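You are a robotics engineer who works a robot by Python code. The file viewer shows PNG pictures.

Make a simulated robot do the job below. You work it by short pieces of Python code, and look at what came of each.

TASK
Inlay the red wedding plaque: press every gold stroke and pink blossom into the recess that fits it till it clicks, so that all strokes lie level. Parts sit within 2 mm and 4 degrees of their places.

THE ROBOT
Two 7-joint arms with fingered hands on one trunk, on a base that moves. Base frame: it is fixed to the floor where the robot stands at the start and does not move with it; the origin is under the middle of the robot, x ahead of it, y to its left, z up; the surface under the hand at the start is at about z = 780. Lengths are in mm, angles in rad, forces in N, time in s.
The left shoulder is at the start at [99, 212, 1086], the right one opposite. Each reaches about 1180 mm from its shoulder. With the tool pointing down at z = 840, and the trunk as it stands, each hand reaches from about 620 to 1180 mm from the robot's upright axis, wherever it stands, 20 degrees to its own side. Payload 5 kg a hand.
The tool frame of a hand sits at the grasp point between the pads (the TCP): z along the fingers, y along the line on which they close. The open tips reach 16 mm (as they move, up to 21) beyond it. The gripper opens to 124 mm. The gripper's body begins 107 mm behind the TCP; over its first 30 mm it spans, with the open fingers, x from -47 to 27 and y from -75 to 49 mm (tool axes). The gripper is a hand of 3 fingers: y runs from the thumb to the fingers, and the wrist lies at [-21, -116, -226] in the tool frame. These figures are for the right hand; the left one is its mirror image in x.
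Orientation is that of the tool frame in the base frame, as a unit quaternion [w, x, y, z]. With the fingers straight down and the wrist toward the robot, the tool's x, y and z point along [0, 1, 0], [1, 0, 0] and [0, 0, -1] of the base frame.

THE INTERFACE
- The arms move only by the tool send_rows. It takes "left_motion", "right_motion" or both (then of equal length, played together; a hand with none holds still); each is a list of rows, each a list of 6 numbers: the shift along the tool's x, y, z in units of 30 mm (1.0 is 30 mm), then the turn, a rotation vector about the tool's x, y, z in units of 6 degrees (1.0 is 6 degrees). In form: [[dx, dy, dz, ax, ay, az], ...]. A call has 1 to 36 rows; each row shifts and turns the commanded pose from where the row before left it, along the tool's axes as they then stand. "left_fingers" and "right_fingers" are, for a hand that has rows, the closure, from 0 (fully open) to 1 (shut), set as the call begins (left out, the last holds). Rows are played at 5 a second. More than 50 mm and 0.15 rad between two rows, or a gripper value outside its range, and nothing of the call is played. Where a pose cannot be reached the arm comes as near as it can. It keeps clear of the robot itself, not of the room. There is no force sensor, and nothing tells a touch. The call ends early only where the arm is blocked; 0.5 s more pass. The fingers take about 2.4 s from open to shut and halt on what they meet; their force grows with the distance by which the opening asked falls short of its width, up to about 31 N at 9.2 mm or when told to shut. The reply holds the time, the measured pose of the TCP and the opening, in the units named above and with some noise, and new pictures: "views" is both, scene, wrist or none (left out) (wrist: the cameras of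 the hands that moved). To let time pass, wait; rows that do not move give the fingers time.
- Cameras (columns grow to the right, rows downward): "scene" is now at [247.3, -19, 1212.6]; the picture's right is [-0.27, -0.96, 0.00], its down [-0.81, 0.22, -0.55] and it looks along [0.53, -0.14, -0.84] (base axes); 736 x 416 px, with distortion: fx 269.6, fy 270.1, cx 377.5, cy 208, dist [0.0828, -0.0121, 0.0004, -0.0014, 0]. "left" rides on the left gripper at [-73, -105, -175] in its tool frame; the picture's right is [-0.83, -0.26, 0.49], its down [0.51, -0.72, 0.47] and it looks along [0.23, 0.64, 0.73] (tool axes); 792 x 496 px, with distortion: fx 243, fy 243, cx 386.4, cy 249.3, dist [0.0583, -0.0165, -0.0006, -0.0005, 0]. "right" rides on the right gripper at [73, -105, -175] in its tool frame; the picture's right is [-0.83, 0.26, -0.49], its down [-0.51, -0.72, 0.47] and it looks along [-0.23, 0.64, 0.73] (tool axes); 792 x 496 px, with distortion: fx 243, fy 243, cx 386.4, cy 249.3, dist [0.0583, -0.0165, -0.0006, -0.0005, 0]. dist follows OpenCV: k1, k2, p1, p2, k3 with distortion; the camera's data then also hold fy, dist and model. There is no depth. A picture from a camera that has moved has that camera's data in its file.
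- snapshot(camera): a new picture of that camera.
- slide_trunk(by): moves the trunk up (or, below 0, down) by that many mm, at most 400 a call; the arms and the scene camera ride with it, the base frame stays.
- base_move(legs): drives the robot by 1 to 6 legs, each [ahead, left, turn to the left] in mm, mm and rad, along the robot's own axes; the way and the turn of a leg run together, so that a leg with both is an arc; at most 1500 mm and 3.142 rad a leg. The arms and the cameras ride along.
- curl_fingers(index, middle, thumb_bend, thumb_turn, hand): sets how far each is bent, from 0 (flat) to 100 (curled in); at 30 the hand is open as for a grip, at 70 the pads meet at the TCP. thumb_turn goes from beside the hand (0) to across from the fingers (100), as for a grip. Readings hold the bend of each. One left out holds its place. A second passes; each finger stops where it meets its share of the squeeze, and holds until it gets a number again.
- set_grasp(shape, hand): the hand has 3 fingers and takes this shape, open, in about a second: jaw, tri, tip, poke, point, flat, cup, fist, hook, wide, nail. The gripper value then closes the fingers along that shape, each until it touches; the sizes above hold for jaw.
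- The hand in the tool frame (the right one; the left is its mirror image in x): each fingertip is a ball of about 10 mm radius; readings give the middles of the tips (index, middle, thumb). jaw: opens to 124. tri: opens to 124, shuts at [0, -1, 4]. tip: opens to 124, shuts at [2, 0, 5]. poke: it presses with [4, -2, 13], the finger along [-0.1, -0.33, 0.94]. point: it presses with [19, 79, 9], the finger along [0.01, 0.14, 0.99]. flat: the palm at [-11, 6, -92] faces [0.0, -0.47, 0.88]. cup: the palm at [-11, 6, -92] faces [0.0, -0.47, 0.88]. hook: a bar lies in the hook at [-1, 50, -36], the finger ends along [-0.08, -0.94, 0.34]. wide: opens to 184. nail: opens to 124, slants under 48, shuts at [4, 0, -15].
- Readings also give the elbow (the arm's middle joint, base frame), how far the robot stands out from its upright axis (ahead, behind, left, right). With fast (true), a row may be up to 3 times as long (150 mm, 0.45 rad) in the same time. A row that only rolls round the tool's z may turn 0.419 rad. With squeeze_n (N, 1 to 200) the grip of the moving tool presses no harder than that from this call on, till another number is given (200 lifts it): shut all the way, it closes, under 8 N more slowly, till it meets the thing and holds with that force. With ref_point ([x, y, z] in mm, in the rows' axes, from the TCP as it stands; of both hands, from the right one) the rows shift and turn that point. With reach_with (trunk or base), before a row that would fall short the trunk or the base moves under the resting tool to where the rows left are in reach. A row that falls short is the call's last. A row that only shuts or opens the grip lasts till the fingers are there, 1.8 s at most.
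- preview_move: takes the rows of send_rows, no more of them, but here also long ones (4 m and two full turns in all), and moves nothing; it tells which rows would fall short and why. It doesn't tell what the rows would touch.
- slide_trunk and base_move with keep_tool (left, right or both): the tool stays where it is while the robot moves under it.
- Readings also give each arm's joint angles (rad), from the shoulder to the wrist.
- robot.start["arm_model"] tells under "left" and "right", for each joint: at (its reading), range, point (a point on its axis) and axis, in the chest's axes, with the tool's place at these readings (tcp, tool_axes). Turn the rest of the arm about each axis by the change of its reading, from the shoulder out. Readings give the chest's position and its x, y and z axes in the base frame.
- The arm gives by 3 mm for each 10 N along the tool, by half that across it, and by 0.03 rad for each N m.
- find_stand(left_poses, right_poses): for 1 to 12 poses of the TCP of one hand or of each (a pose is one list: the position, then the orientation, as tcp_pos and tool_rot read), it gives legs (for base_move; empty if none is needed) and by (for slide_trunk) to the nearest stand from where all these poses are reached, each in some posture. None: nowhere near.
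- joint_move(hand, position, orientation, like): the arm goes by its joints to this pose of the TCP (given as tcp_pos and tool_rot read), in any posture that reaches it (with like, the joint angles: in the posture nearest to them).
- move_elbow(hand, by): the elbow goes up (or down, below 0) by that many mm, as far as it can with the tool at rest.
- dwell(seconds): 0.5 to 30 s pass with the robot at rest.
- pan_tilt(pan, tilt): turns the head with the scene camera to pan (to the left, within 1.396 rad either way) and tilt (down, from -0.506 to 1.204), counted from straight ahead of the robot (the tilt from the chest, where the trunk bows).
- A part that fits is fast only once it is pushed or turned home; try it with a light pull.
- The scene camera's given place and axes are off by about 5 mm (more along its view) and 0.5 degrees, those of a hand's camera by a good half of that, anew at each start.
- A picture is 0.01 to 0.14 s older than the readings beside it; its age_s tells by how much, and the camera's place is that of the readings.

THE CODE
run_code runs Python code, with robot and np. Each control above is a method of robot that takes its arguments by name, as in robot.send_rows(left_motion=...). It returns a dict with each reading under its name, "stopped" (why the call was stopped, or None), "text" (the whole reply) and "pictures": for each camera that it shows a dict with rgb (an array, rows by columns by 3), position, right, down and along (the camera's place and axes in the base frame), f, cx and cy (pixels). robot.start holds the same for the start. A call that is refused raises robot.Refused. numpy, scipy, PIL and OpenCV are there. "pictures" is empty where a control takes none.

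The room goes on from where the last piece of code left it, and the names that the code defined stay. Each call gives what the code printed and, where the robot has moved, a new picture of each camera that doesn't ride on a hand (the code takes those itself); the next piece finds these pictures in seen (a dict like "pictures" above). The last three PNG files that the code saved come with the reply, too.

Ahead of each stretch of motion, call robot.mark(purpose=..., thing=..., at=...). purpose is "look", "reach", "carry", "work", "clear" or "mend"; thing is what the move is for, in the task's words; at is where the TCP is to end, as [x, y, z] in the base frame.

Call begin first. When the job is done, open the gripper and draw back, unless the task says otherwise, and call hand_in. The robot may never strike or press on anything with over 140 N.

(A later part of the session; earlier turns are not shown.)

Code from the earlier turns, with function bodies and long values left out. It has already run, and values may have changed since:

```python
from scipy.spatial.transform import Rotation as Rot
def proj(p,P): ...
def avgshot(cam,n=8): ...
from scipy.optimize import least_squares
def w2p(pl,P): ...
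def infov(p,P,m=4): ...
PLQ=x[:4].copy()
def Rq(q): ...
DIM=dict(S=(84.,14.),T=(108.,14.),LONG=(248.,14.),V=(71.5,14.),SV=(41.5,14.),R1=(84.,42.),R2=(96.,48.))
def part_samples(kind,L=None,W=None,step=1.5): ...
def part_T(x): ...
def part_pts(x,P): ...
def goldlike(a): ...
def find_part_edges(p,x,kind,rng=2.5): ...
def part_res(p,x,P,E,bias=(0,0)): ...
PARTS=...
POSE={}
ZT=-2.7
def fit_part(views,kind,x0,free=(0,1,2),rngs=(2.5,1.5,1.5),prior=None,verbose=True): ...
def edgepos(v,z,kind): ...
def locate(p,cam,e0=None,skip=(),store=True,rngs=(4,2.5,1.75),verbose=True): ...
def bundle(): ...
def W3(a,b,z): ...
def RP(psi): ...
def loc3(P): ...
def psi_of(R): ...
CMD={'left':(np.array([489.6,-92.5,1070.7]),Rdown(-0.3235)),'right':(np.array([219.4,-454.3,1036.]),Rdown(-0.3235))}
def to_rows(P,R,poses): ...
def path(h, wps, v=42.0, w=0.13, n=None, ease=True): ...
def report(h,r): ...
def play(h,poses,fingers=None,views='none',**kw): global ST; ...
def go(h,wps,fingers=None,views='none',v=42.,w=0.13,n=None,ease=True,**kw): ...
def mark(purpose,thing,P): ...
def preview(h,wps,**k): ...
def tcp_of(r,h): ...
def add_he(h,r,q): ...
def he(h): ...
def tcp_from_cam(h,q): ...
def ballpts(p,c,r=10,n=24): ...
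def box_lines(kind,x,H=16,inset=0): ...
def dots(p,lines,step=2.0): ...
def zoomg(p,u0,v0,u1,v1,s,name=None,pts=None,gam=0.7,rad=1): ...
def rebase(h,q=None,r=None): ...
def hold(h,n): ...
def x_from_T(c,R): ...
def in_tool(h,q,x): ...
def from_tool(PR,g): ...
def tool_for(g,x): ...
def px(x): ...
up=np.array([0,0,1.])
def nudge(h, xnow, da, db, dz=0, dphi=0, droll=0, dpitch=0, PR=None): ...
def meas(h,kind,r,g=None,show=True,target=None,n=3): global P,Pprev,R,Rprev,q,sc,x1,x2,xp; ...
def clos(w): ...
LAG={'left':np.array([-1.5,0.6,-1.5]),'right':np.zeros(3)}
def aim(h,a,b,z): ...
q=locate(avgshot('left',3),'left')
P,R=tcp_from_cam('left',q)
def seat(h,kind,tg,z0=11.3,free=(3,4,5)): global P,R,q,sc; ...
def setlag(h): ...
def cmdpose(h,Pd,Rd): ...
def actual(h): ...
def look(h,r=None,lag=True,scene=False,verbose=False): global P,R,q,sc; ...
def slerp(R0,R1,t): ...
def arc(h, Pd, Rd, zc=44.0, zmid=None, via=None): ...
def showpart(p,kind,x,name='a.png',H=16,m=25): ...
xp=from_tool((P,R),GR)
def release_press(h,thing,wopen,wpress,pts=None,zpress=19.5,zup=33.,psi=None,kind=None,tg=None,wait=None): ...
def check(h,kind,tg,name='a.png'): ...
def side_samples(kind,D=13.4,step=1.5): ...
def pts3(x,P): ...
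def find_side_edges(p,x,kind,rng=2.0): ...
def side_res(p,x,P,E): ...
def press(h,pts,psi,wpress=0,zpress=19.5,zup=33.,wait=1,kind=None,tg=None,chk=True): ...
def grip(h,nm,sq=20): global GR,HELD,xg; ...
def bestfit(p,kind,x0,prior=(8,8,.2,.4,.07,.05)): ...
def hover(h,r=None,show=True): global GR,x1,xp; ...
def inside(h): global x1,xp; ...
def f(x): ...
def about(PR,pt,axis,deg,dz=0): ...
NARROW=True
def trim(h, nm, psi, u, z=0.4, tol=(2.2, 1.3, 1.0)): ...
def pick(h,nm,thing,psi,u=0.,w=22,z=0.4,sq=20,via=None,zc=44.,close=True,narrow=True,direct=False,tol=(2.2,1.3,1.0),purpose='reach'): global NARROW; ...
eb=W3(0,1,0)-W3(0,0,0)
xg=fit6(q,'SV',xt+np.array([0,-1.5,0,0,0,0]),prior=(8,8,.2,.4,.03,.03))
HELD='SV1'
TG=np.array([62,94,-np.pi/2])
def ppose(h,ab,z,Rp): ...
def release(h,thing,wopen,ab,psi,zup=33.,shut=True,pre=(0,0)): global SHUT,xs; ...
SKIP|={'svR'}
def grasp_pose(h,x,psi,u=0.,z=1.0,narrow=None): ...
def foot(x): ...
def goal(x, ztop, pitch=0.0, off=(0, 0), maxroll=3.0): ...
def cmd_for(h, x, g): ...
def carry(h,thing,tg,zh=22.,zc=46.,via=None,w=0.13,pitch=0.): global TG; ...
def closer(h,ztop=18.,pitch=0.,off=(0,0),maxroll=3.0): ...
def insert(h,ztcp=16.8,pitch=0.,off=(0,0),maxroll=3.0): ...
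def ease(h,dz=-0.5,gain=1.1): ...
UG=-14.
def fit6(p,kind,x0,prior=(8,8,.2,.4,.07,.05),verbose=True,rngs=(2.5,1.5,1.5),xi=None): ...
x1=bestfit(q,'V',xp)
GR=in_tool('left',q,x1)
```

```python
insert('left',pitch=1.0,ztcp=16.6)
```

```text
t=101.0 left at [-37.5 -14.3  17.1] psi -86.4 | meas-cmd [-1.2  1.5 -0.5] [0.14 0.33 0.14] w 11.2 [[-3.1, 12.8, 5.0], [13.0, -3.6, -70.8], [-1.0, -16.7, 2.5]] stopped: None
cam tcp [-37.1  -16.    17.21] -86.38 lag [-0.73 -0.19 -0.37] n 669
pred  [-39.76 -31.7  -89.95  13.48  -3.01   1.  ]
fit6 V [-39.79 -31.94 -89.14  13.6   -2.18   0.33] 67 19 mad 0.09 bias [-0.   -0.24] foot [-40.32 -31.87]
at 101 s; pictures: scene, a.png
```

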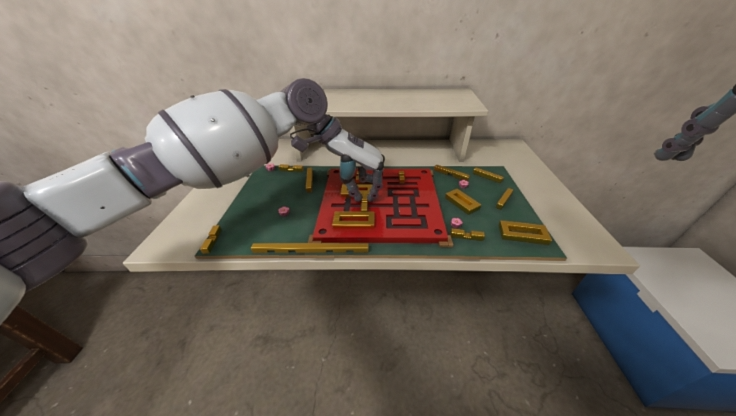

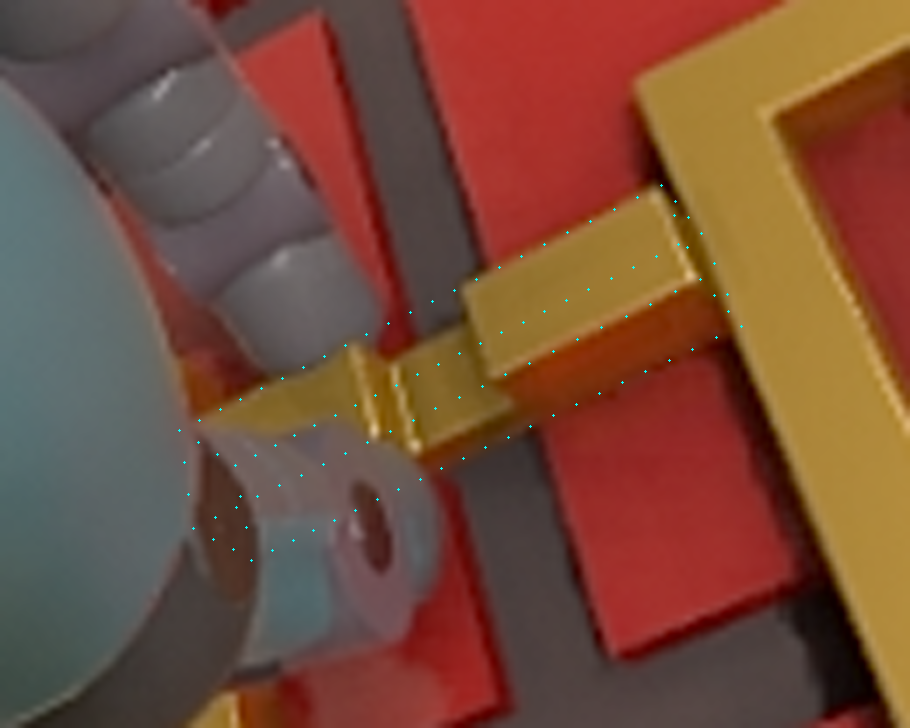

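```python
setlag('left')
ok=release('left','gold stroke (long upright)',19,(-40,-16),-90)
print(ok)
if ok: press('left',[(-40,-16)],-90,wait=2,zpress=17.5)
```

```text
t=103.3 left at [-41.1 -11.8  32.3] psi -90.0 | meas-cmd [-1.8  1.  -1.1] [0.5  0.12 0.11] w 19.5 [[-2.9, 14.5, 4.0], [12.1, -3.7, -60.2], [-0.1, -17.0, 1.9]] stopped: None
cam tcp [-40.65 -12.88  31.83] -90.03 lag [-1.38 -0.07 -1.54] n 676
V [-40.   -32.   -90.    10.74   0.     1.06] [67] mad 0.08 bias [-0.04 -0.22]
V [-40.45 -32.21 -90.61  11.6    0.     0.  ] [67] mad 0.09 bias [-0.07 -0.22]
True
t=105.0 left at [-38.1 -11.3  22.8] psi -90.0 | meas-cmd [0.5 1.6 3.7] [0.27 0.48 0.13] w 0.0 [[-4.3, 7.8, 4.7], [12.4, -4.6, -61.0], [-0.3, -7.1, 3.3]] stopped: None
cam tcp [-38.66 -13.28  23.55] -89.99 lag [-0.04 -0.35  4.51] n 691
V [-40.   -32.   -90.     9.     0.    -2.15] [55] mad 0.1 bias [-0.07 -0.11]
V [-40.13 -32.23 -89.42   9.7    0.     0.  ] [55] mad 0.08 bias [-0.05 -0.1 ]
at 105 s; pictures: scene, a.png
```

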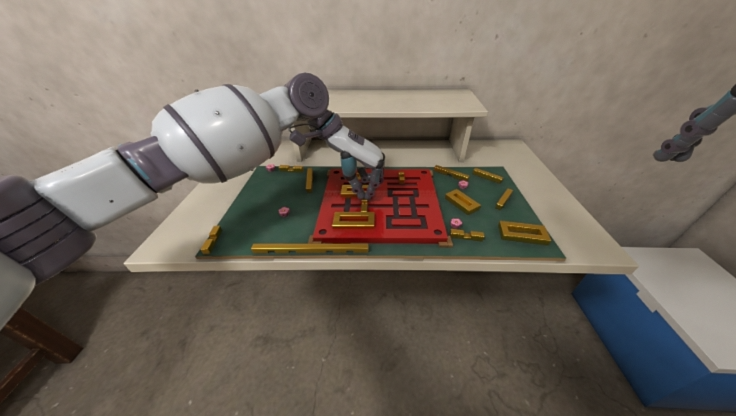

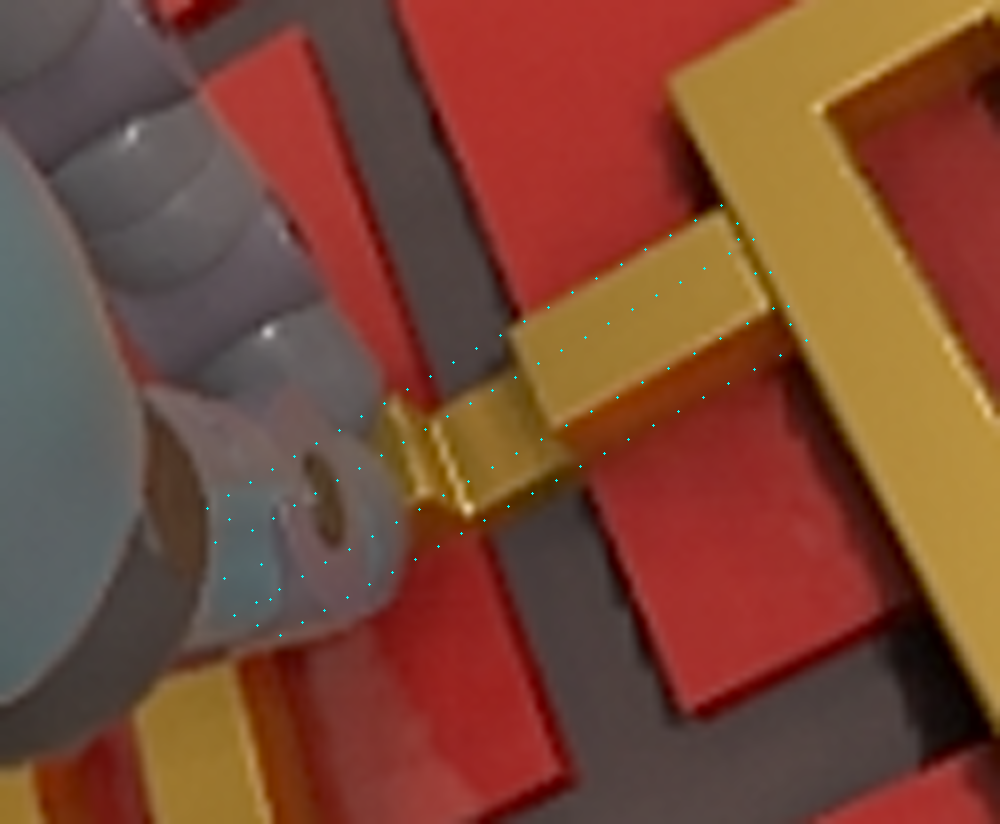

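```python
def other(h): return locate(avgshot('right' if h=='left' else 'left',6),'right' if h=='left' else 'left',skip=SKIP,verbose=False,store=False)
def level2(kind,tg,views,show=None):
    x,E=fit_part(views,kind,[tg[0],tg[1],tg[2],9.8],free=(0,1,2,3,5) if kind[0]!='R' else range(6),prior=[1,1,.03,8,.1,.1],rngs=(2,1.5,1.5))
    L=DIM[kind][0]/2; print('   ends',np.round([x[3]+L*np.sin(x[5]),x[3]-L*np.sin(x[5])],2)); return x
qr=other('left')
level2('V',TG,[q,qr]); level2('R2',(-62,-92,0),[q,qr]); level2('R1',(-62,25,0),[q,qr]); level2('SV',(62,94,-np.pi/2),[q,qr]); level2('SV',(-62,94,-np.pi/2),[q,qr])
u=proj(qr,W3(-40,-40,8))[0]; zoomg(qr,u[0]-45,u[1]-40,u[0]+55,u[1]+35,11,'c.png');
```

```text
V [-39.96 -32.12 -89.96   9.27   0.    -1.24] [55, 53] mad 0.13 bias [-0.02 -0.02]
   ends [ 8.5  10.04]
R2 [-61.93 -92.12   0.05   9.53   1.32   0.14] [288, 277] mad 0.27 bias [-0.09 -0.32]
   ends [9.65 9.41]
R1 [-61.74  24.89  -0.12   9.65   0.23  -0.31] [149, 59] mad 0.07 bias [ 0. -0.]
   ends [9.42 9.87]
SV [ 61.62  93.76 -91.65   9.35   0.     1.64] [0, 48] mad 0.13 bias [0.05 0.02]
   ends [9.94 8.76]
SV [-61.9   93.75 -90.08   9.81   0.     0.04] [52, 30] mad 0.15 bias [-0.    0.02]
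   ends [9.82 9.79]
at 105 s; pictures: c.png
```

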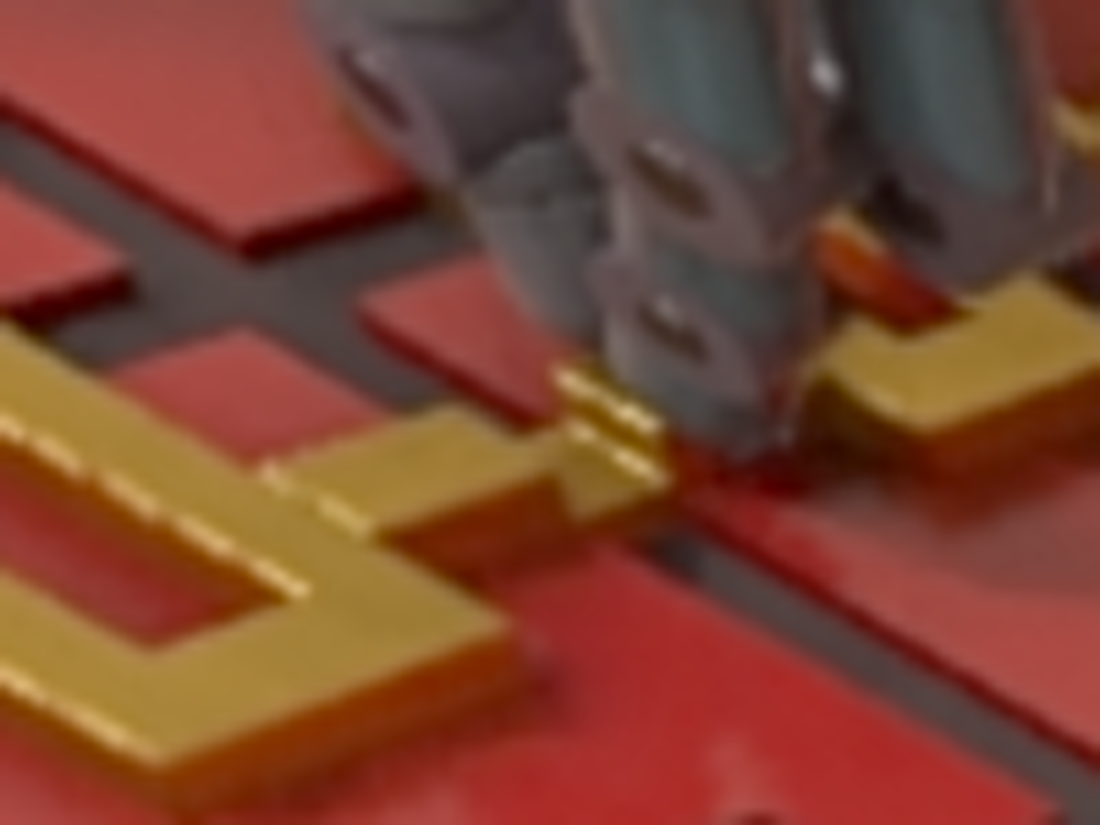

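```python
SKIP|={'vLr'}
POSE['V3']=np.r_[POSE['V3'][:2],POSE['V3'][2]-np.pi,ZT,0,0]
LAG['left']=np.array([-0.8,0.2,-0.6])
ok=pick('left','V3','gold stroke (long upright)',np.degrees(POSE['V3'][2]),u=-14,w=22,z=1.0,sq=8,tol=(2.5,1.3,0.8))
```

```text
t=108.1 left at [-371.1 -120.2    3. ] psi -83.9 | meas-cmd [-0.6  3.8  1.4] [0.3  0.23 0.22] w 22.2 [[-2.0, 21.4, 4.8], [13.4, -4.2, -55.9], [0.4, -21.5, 2.9]] stopped: None
cam tcp [-370.67 -123.94    2.15] -83.72 lag [-0.16  0.08  0.55] n 594
V [-371.71 -139.55  -84.59   -2.7     0.      0.  ] [70] mad 0.09 bias [-0.14 -0.13]
grasp error (tool axes) [ 0.6  0.6 -1.1]
t=108.5 left at [-371.8 -122.     1.7] psi -83.9 | meas-cmd [-0.9  2.7  1.2] [0.19 0.53 0.16] w 22.2 [[-2.0, 21.4, 4.8], [13.4, -4.2, -55.9], [0.4, -21.5, 2.9]] stopped: None
cam tcp [-370.74 -124.74    1.38] -83.72 lag [ 0.23 -0.07  0.94] n 602
after trim [-0.2  0.4 -0.4]
t=110.0 left at [-371.7 -120.9    0.7] psi -83.9 | meas-cmd [-0.7  3.8  0.2] [0.19 0.53 0.16] w 13.4 [[-2.4, 13.4, 5.3], [13.1, -4.2, -64.0], [0.2, -17.1, 2.5]] stopped: None
cam tcp [-371.98 -124.66    1.43] -83.74 lag [-1.02  0.02  0.99] n 599
fit6 V [-373.53 -139.36  -88.36   -2.89    0.12    0.92] 60 28 mad 0.06 bias [-0.02 -0.28] foot [-373.5  -139.13]
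in tool [-14.46  -3.23   4.21]
at 110 s; pictures: scene, a.png
```

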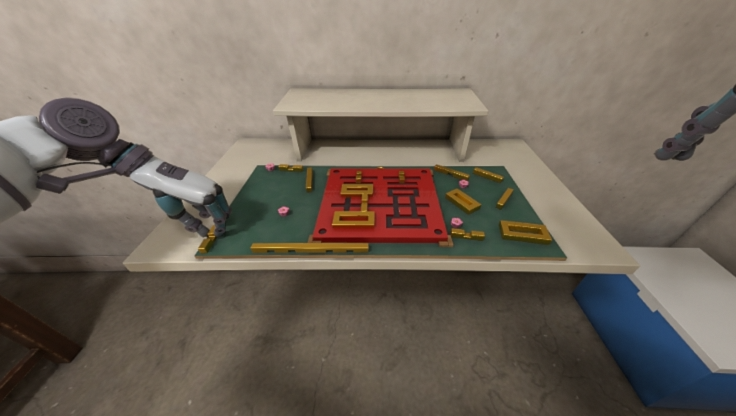

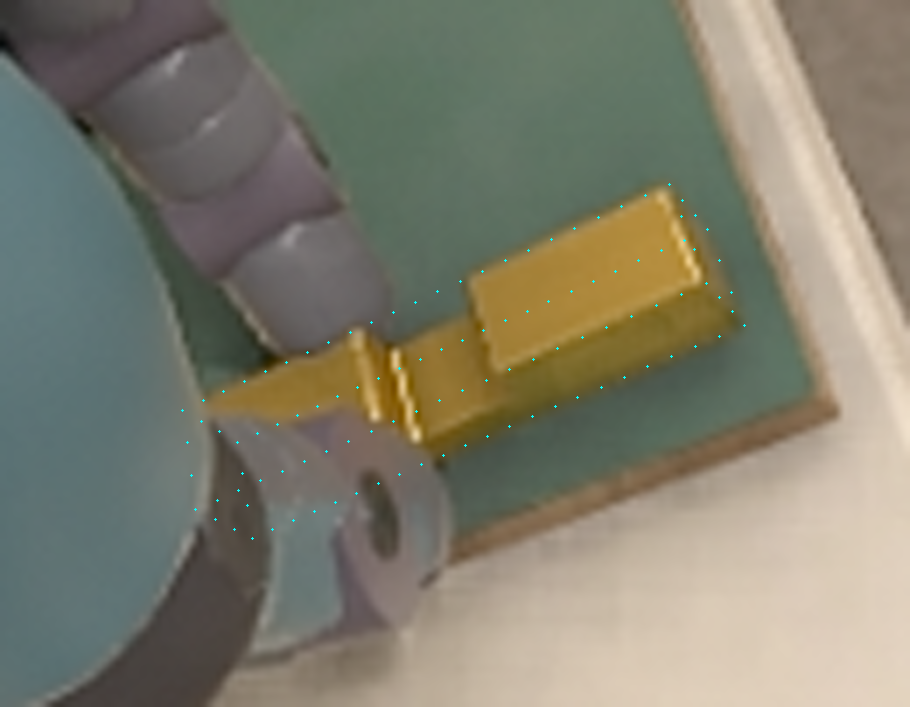

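```python
LAG['left']=np.array([-0.3,-0.6,-0.5])
xg[4]=np.radians(-1.5)
carry('left','gold stroke (long upright)',(-84,-32,-90),zh=30,zc=50)
closer('left',18.5,pitch=1.0,off=(0.3,-0.2))
```

```text
t=112.9 left at [-81.  -15.5  34.8] psi -85.4 | meas-cmd [0.3 1.2 0.2] [0.43 0.18 0.02] w 13.5 [[-2.4, 13.4, 5.3], [12.6, -2.5, -70.7], [0.2, -17.1, 2.5]] stopped: None
cam tcp [-80.85 -17.03  34.82] -85.39 lag [ 0.4  -0.35  0.29] n 647
pred  [-82.96 -31.78 -90.02  30.92  -1.86  -0.48]
fit6 V [-82.85 -32.19 -88.89  31.2   -3.68  -0.07] 60 23 mad 0.08 bias [ 0.04 -0.17] foot [-83.75 -32.22]
error a,b,phi [ 1.15 -0.19  1.11]
t=113.7 left at [-82.2 -14.7  22.1] psi -86.6 | meas-cmd [-1.1  2.4 -0.1] [0.27 0.3  0.16] w 13.5 [[-2.4, 13.4, 5.3], [12.6, -2.5, -70.7], [0.2, -17.1, 2.5]] stopped: None
cam tcp [-81.75 -17.49  22.27] -86.72 lag [-0.64 -0.44  0.13] n 629
pred  [-84.05 -32.5  -90.19  18.26  -2.87   1.3 ]
fit6 V [-84.   -32.54 -90.26  18.31  -2.63   1.41] 67 20 mad 0.07 bias [ 0.02 -0.22] foot [-84.64 -32.19]
error a,b,phi [ 0.   -0.54 -0.26]
at 114 s; pictures: scene, a.png
```

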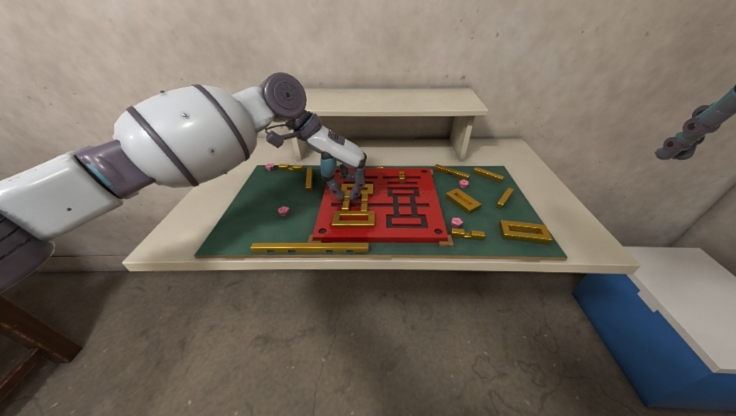

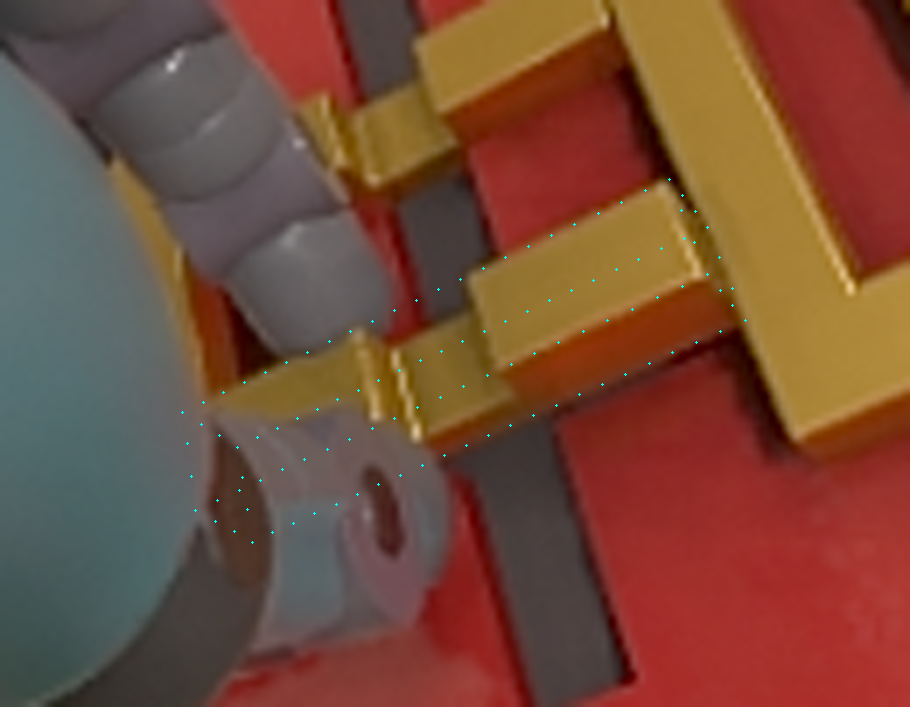

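```python
def deep(): return x1[3]<14.1 and np.all(abs(foot(x1)-TG[:2])<0.8)
insert('left',pitch=1.0,ztcp=16.8,off=(0.15,-0.1))
if deep():
    setlag('left')
    ok=release('left','gold stroke (long upright)',19,(-84,-16),-90)
    print(ok)
    if ok: press('left',[(-84,-16)],-90,wait=2,zpress=17.5); level2('V',TG,[q,other('left')])
```

```text
t=114.5 left at [-81.4 -16.3  16.6] psi -86.0 | meas-cmd [-1.   0.6 -0.1] [ 0.32  0.36 -0.15] w 13.5 [[-2.4, 13.4, 5.3], [12.6, -2.5, -70.7], [0.2, -17.1, 2.5]] stopped: None
cam tcp [-80.7  -17.53  17.65] -86.21 lag [-0.31 -0.71  0.98] n 627
pred  [-82.82 -32.63 -89.77  13.81  -2.65   0.94]
fit6 V [-82.71 -32.31 -89.19  13.96  -2.17   0.46] 66 17 mad 0.08 bias [ 0.02 -0.2 ] foot [-83.24 -32.2 ]
t=116.6 left at [-82.9 -10.6  32.4] psi -90.4 | meas-cmd [0.7 1.7 0.3] [0.19 0.43 0.46] w 18.8 [[-2.3, 18.4, 5.3], [12.2, -6.1, -61.5], [-0.5, -20.3, 2.3]] stopped: None
cam tcp [-83.92 -12.38  32.41] -90.43 lag [-0.23 -0.1   0.38] n 622
V [-84.   -32.   -90.    10.99   0.     0.92] [74] mad 0.08 bias [-0.08 -0.22]
V [-84.33 -31.99 -90.54  11.6    0.     0.  ] [74] mad 0.09 bias [-0.11 -0.13]
True
t=118.3 left at [-82.9 -11.9  23.4] psi -89.6 | meas-cmd [0.9 1.  6.2] [-0.14  0.39  0.08] w 0.2 [[-3.6, 4.6, 4.5], [13.1, -3.6, -59.9], [-0.1, -9.9, 4.3]] stopped: None
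cam tcp [-83.49 -13.45  23.38] -89.72 lag [ 0.28 -0.54  6.26] n 640
V [-84.   -32.   -90.     9.17   0.    -2.31] [50] mad 0.12 bias [-0.06 -0.08]
V [-84.09 -32.13 -89.19   9.7    0.     0.  ] [50] mad 0.08 bias [-0.05 -0.12]
V [-83.98 -32.15 -89.48   9.59   0.    -0.23] [50, 54] mad 0.08 bias [-0.02 -0.01]
   ends [9.44 9.73]
at 118 s; pictures: scene, a.png
```

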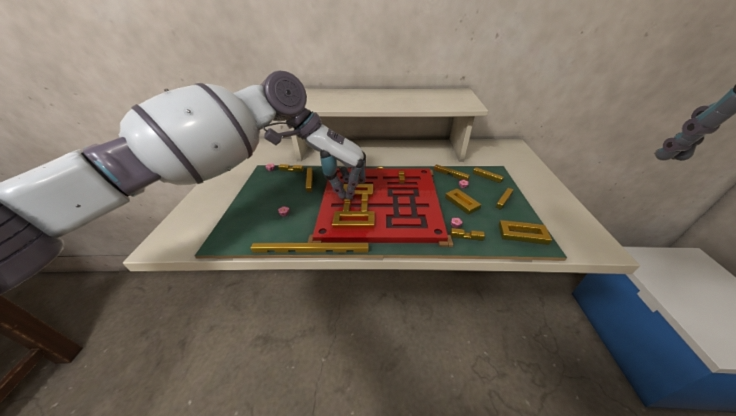

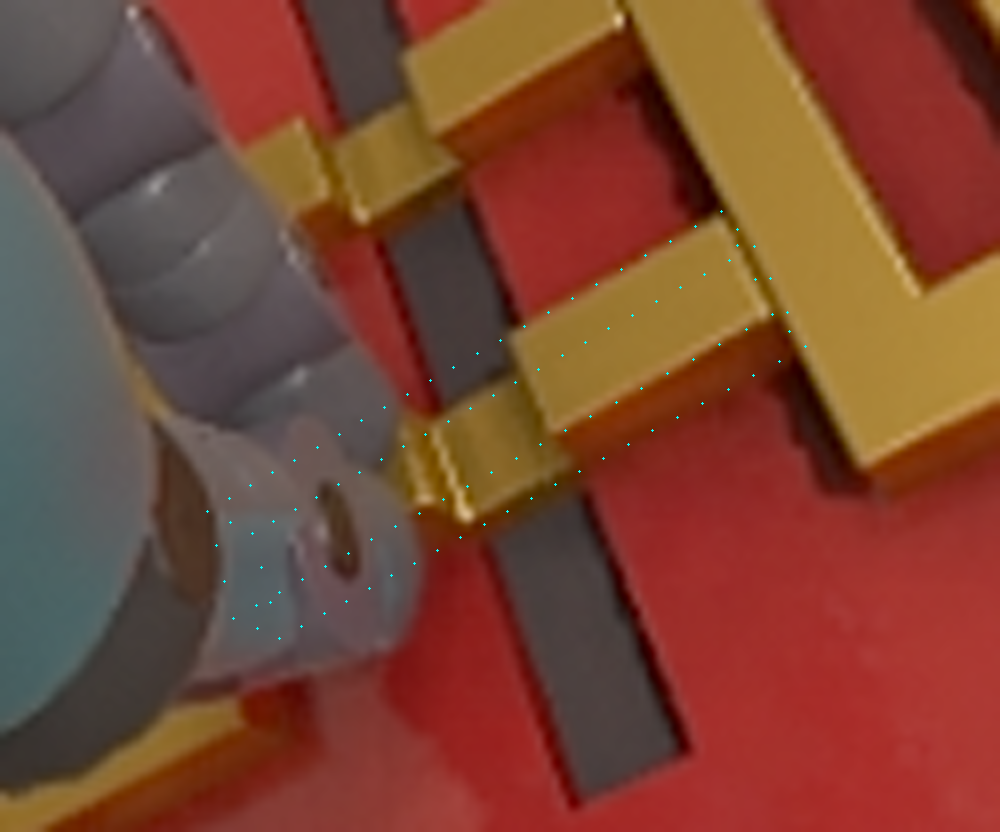

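```python
SKIP|={'vLl'}
POSE['T1']=np.r_[POSE['T1'][:2],POSE['T1'][2]-np.pi,ZT,0,0]
LAG['left']=np.array([-0.6,-0.2,-0.2]); UG=-24.
ok=pick('left','T1','gold stroke (top bar)',np.degrees(POSE['T1'][2]),u=-24,w=22,z=0.7,sq=18,tol=(2.5,1.3,0.8))
```

```text
t=120.7 left at [-209.8  127.     1.2] psi -80.1 | meas-cmd [-1.3  2.8  0.3] [0.38 0.29 0.23] w 21.8 [[-2.3, 20.0, 5.5], [13.2, -4.1, -56.8], [0.7, -21.7, 4.3]] stopped: None
cam tcp [-209.87  124.83    1.2 ] -80.15 lag [-1.3   0.61  0.3 ] n 929
T [-207.13   99.04  -80.23   -2.7     0.      0.  ] [121] mad 0.09 bias [ 0.   -0.03]
grasp error (tool axes) [ 1.1 -0.3 -0.5]
t=122.6 left at [-209.9  126.9    1.4] psi -79.9 | meas-cmd [-1.4  2.7  0.5] [0.39 0.41 0.11] w 7.9 [[-2.3, 13.5, 5.5], [12.6, -4.3, -68.0], [0.9, -14.4, 3.5]] stopped: None
cam tcp [-209.99  124.88    1.34] -80.13 lag [-1.42  0.67  0.44] n 929
fit6 T [-209.34   99.14  -88.88   -2.49   -3.73   -0.35] 99 32 mad 0.06 bias [ 0.07 -0.1 ] foot [-210.25   99.04]
in tool [-25.48  -3.83   3.7 ]
at 123 s; pictures: scene, a.png
```

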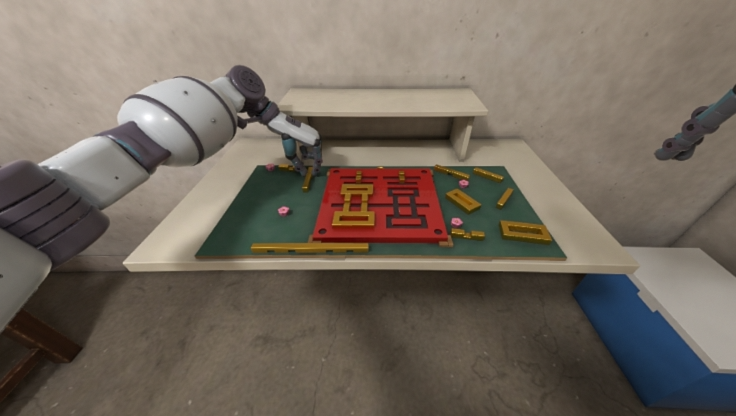

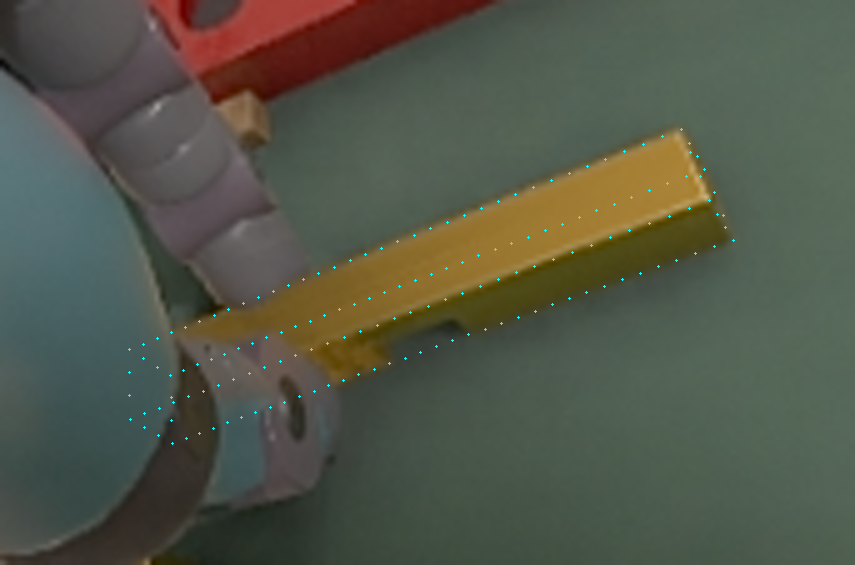

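```python
AUX=[]
def fit6(p,kind,x0,prior=(8,8,.2,.4,.07,.05),verbose=True,rngs=(2.5,1.5,1.5),xi=None,aux=None):
    aux=AUX if aux is None else aux
    x=np.array(x0,float); xi=x.copy() if xi is None else np.array(xi,float); Pt,_=part_samples(kind); Ps,_=side_samples(kind); b=np.array([0,-0.12])
    def pri(y):
        d=y[:6]-xi; d[3]-=UG*(y[5]-xi[5]); return d/np.array(prior)*2
    for rng in rngs:
        E=find_part_edges(p,x,kind,rng); Es=find_side_edges(p,x,kind,rng+.5); Ea=[find_part_edges(v,x,kind,min(rng,2)) for v in aux]
        f=lambda y:np.concatenate([part_res(p,y[:6],Pt,E,y[6:])/0.25,side_res(p,y[:6],Ps,Es)/0.35,(y[6:]-[0,-.12])/0.04,pri(y)]+[part_res(v,y[:6],Pt,e_,(0.05,0.05))/0.35 for v,e_ in zip(aux,Ea)])
        so=least_squares(f,np.r_[x,b],loss='soft_l1',x_scale='jac'); x=so.x[:6]; b=so.x[6:]
    if verbose: print('fit6',kind,px(x),len(E[0]),len(Es[0]),[len(e_[0]) for e_ in Ea],'mad',round(np.median(abs(so.fun))*.25,2),'foot',np.round(foot(x),2))
    return x
def turn_about_pinch(x,dphi=0,dpitch=0,dv=0):
    y=np.array(x,float); y[2]+=dphi; y[5]+=dpitch
    g=np.array([[UG,0,-5.]]); d=pts3(x,g)[0]-pts3(y,g)[0]+dv*part_T(x)[1][:,1]
    y[:2]+=loc3(W3(0,0,0)+d)[:2]; y[3]+=d[2]; return y
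def score(p,kind,x):
    Pt,_=part_samples(kind); Ps,_=side_samples(kind)
    return np.sum(np.exp(-(part_res(p,x,Pt,find_part_edges(p,x,kind,1.5))/0.4)**2))+np.sum(np.exp(-(side_res(p,x,Ps,find_side_edges(p,x,kind,1.5))/0.5)**2))
def bestfit(p,kind,x0,prior=(8,8,.2,.4,.07,.05)):
    reach=DIM[kind][0]/2+abs(UG); st=min(0.05,2.0/reach); n=int(np.ceil(0.19/st)); Pt,_=part_samples(kind); C=[]
    for k in range(-n,n+1):
        for dv in (-1.8,0,1.8):
            x=turn_about_pinch(x0,k*st,0,dv); res=part_res(p,x,Pt,find_part_edges(p,x,kind,2.5)); C.append((np.sum(np.exp(-(res/1.5)**2))-0.3*abs(k),x))
    C.sort(key=lambda t:-t[0]); best=None
    for _,x in C[:4]:
        x=fit6(p,kind,x,prior,verbose=False,rngs=(3,2,1.5),xi=x0,aux=[]); s=score(p,kind,x)
        if best is None or s>best[0]+0.3: best=(s,x)
    return fit6(p,kind,best[1],prior,rngs=(2,1.5,1.5),xi=x0)
USEAUX=True
def hover(h,r=None,show=True):
    global xp,x1,GR,AUX
    kind=PARTS[HELD][0]
    look(h,r); xp=from_tool((P,R),GR); print('pred ',px(xp))
    AUX=[other(h)] if USEAUX else []
    x1=bestfit(q,kind,xp); GR=in_tool(h,q,x1)
    print('foot error',np.round(foot(x1)-TG[:2],2),'phi',round(np.degrees((x1[2]-TG[2]+np.pi)%(2*np.pi)-np.pi),2))
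    if show:
        showpart(q,kind,x1,H=13.4)
        if AUX and infov(AUX[0],part_T(x1)[0][None])[0]: showpart(AUX[0],kind,x1,'b.png',H=13.4)
    AUX=[]
def inside(h):
    global x1,xp,AUX
    kind=PARTS[HELD][0]
    look(h,None,lag=False); xp=from_tool((P,R),GR); print('pred ',px(xp)); AUX=[other(h)] if USEAUX else []
    x1=bestfit(q,kind,xp,prior=(8,8,.2,.5,.08,.06)); showpart(q,kind,x1,H=13.4); AUX=[]
LAG['left']=np.array([-1.6,1.0,-0.3])
carry('left','gold stroke (top bar)',(-62,94,0),zh=32,zc=54)
```

```text
t=126.4 left at [-85.   94.3  37. ] psi 8.8 | meas-cmd [1.1 0.8 0.7] [-0.11  0.5   0.26] w 6.7 [[-4.8, 15.3, 6.4], [12.8, -3.5, -72.6], [-1.9, -13.2, 2.8]] stopped: None
cam tcp [-88.39  94.3   36.64] 8.81 lag [-2.27  0.76  0.35] n 486
pred  [-62.68  94.55   0.09  32.59  -2.71   0.14]
fit6 T [-60.86  96.27   2.42  32.01  -3.98   1.4 ] 97 28 [66] mad 0.19 foot [-61.16  95.28]
foot error [0.84 1.28] phi 2.42
at 126 s; pictures: scene, a.png, b.png
```

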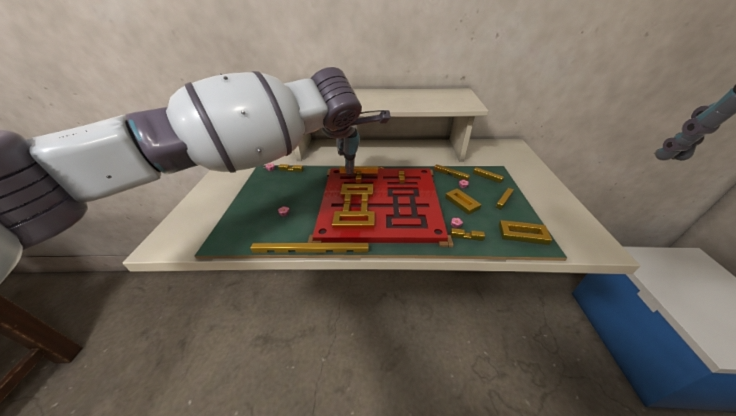

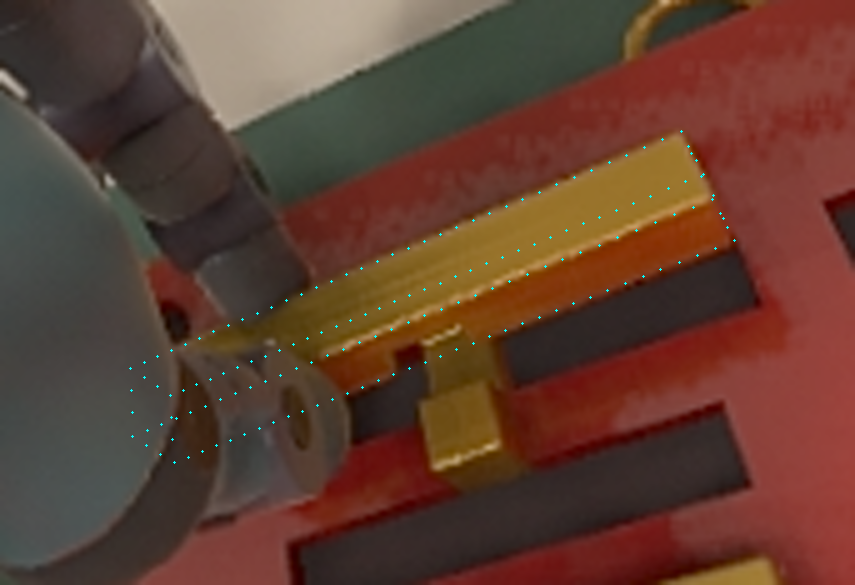

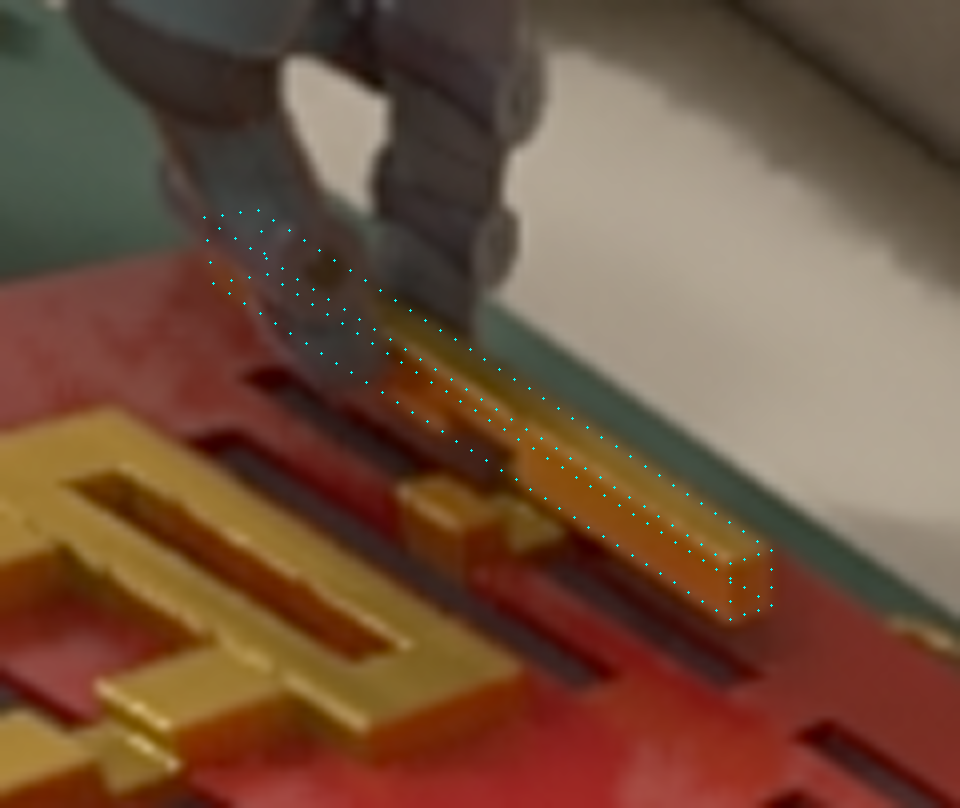

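```python
closer('left',19.5,pitch=0.3,off=(0.2,-0.3))
```

```text
t=127.3 left at [-87.3  94.2  23.2] psi 6.8 | meas-cmd [-0.2  1.4 -0.1] [-0.28  0.48 -0.07] w 6.7 [[-4.8, 15.3, 6.4], [12.8, -3.5, -72.6], [-1.9, -13.2, 2.8]] stopped: None
cam tcp [-89.62  94.67  22.65] 6.72 lag [-2.49  1.88 -0.58] n 461
pred  [-61.95  95.69   0.25  18.61  -2.74   0.22]
fit6 T [-61.96  95.57  -0.06  18.91  -2.26  -0.16] 95 27 [67] mad 0.18 foot [-61.92  95.01]
foot error [0.08 1.01] phi -0.06
at 127 s; pictures: scene, a.png, b.png
```

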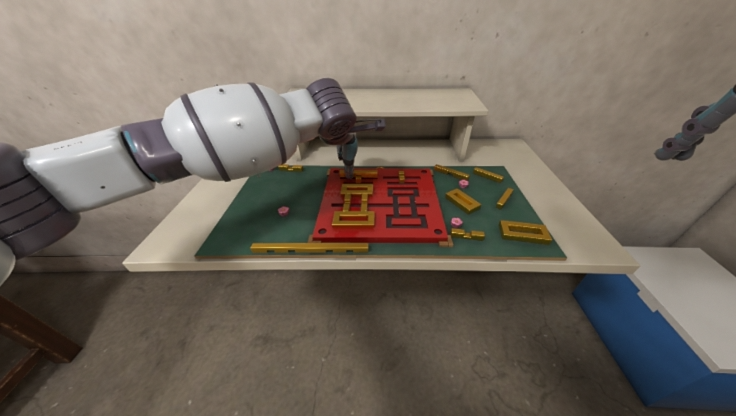

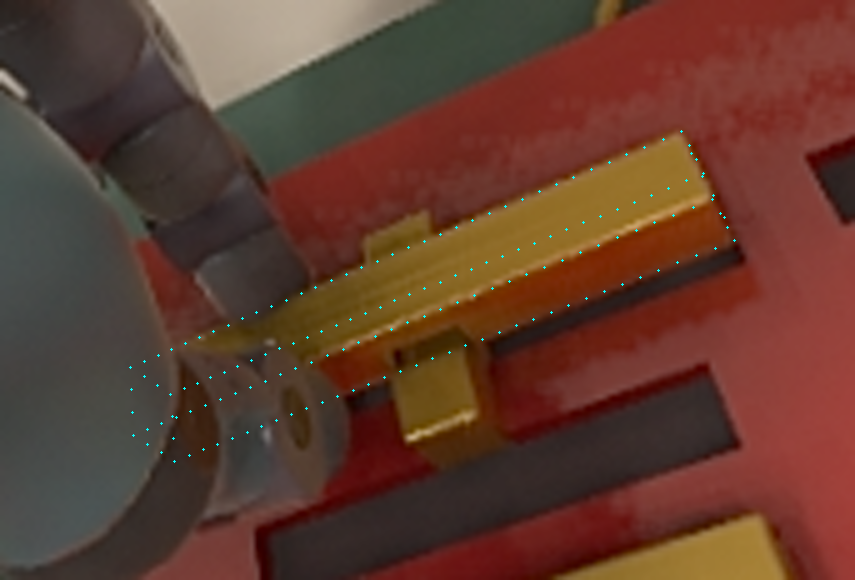

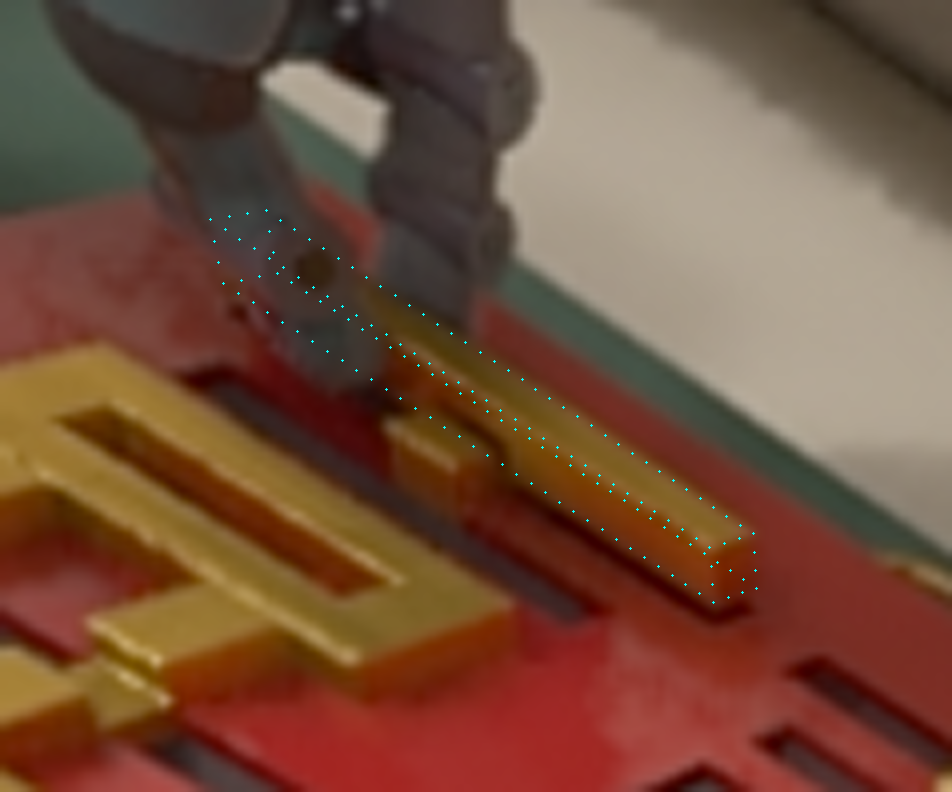

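```python
insert('left',pitch=0.2,ztcp=16.8,off=(0.,-0.35),maxroll=1.5)
```

```text
t=128.3 left at [-88.   92.   19.4] psi 6.8 | meas-cmd [-0.9  0.8  2. ] [-0.09 -0.14 -0.04] w 6.8 [[-2.1, 14.5, 5.7], [12.8, -3.5, -72.6], [-1.7, -13.0, 2.9]] stopped: None
cam tcp [-89.84  91.79  18.81] 6.69 lag [-2.75  0.63  1.44] n 462
pred  [-62.17  92.71  -0.1   15.12  -1.69  -0.23]
fit6 T [-63.    94.51   3.98  15.93   0.41  -2.15] 87 15 [71] mad 0.16 foot [-62.48  94.65]
at 128 s; pictures: scene, a.png
```

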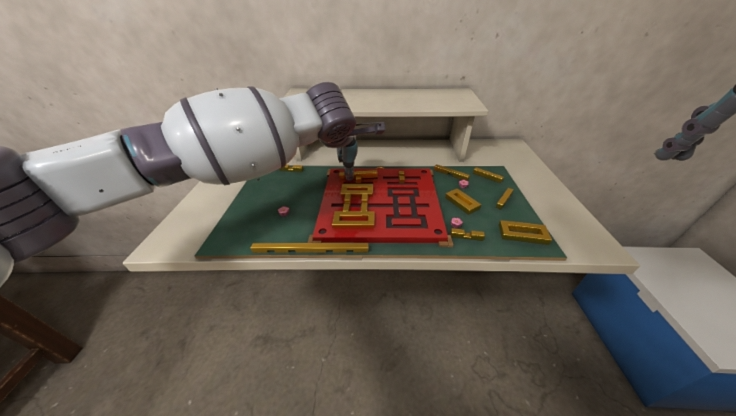

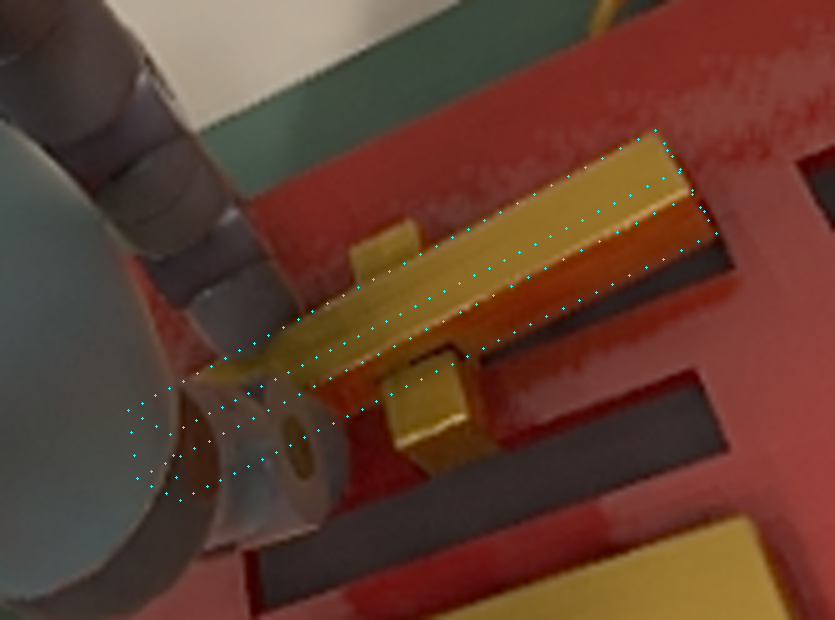

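```python
GR=in_tool('left',q,x1)
mark('mend','gold stroke (top bar)',P+3*up)
P0,R0=CMD['left']
r=play('left',[(P0+3.5*up+0.5*eb,R0),(P0+5.5*up+1.2*eb,R0)])
hover('left',r)
```

```text
t=129.0 left at [-87.9  93.1  23. ] psi 6.6 | meas-cmd [-0.8  0.7  0.1] [0.01 0.09 0.12] w 6.7 [[-2.9, 14.8, 5.6], [12.8, -3.5, -72.6], [-1.3, -13.2, 2.8]] stopped: None
cam tcp [-89.4   92.93  22.38] 6.63 lag [-2.31  0.57 -0.5 ] n 465
pred  [-62.57  95.61   3.92  19.46   0.3   -2.09]
fit6 T [-62.44  94.87   3.3   18.29  -1.07   1.31] 92 19 [58] mad 0.16 foot [-62.75  94.59]
foot error [-0.75  0.59] phi 3.3
at 129 s; pictures: scene, a.png, b.png
```

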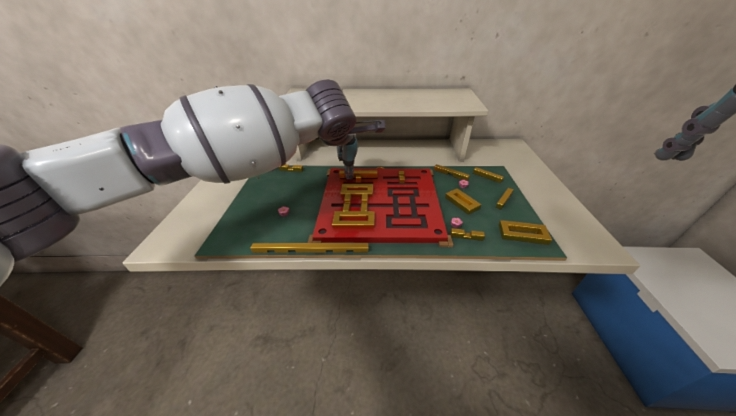

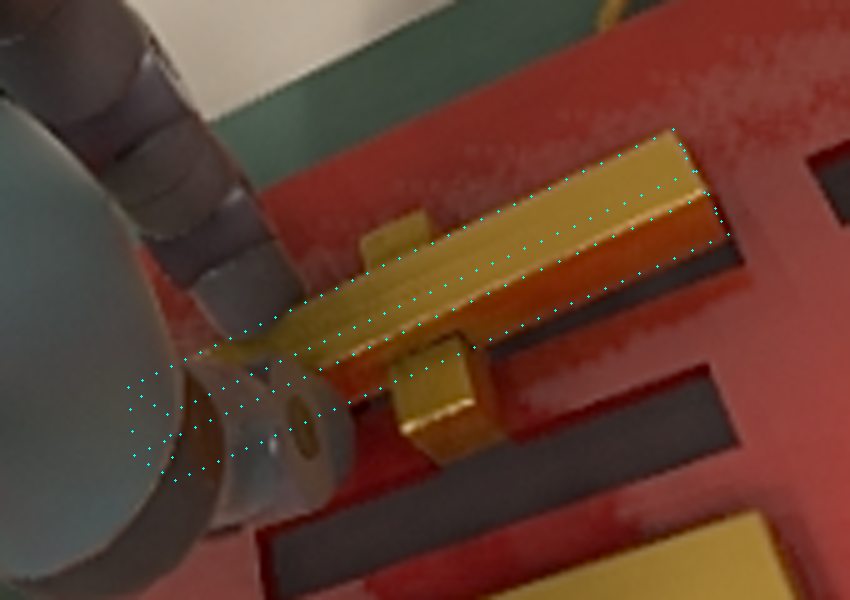

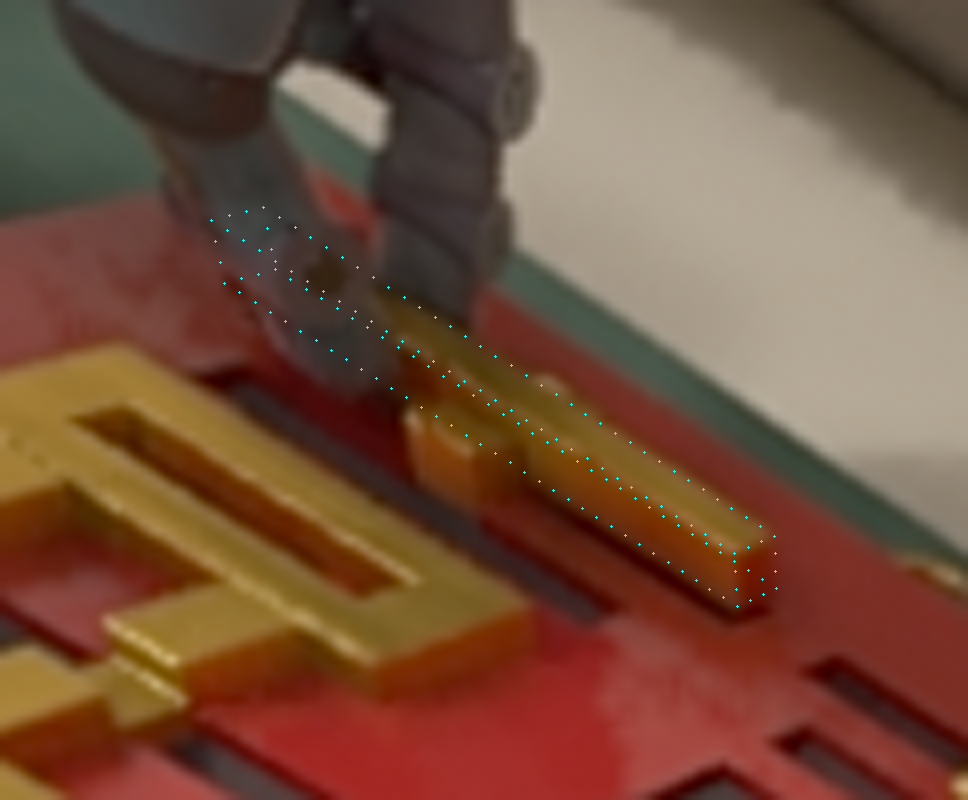

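```python
closer('left',18.2,pitch=0.8,off=(0.2,-0.2),maxroll=2)
```

```text
t=129.7 left at [-87.2  94.2  23.5] psi 3.1 | meas-cmd [-0.8  1.1  0.9] [-0.26  0.24  0.37] w 6.8 [[-2.0, 15.4, 6.1], [12.8, -3.5, -72.6], [-1.9, -13.1, 3.0]] stopped: None
cam tcp [-89.35  93.91  22.37] 3.13 lag [-2.99  0.8  -0.18] n 488
pred  [-62.3   94.21  -0.22  18.42  -0.83   1.02]
fit6 T [-62.33  95.08   1.73  18.54   0.31   0.97] 91 15 [68] mad 0.12 foot [-62.57  95.15]
foot error [-0.57  1.15] phi 1.73
at 130 s; pictures: scene, a.png, b.png
```

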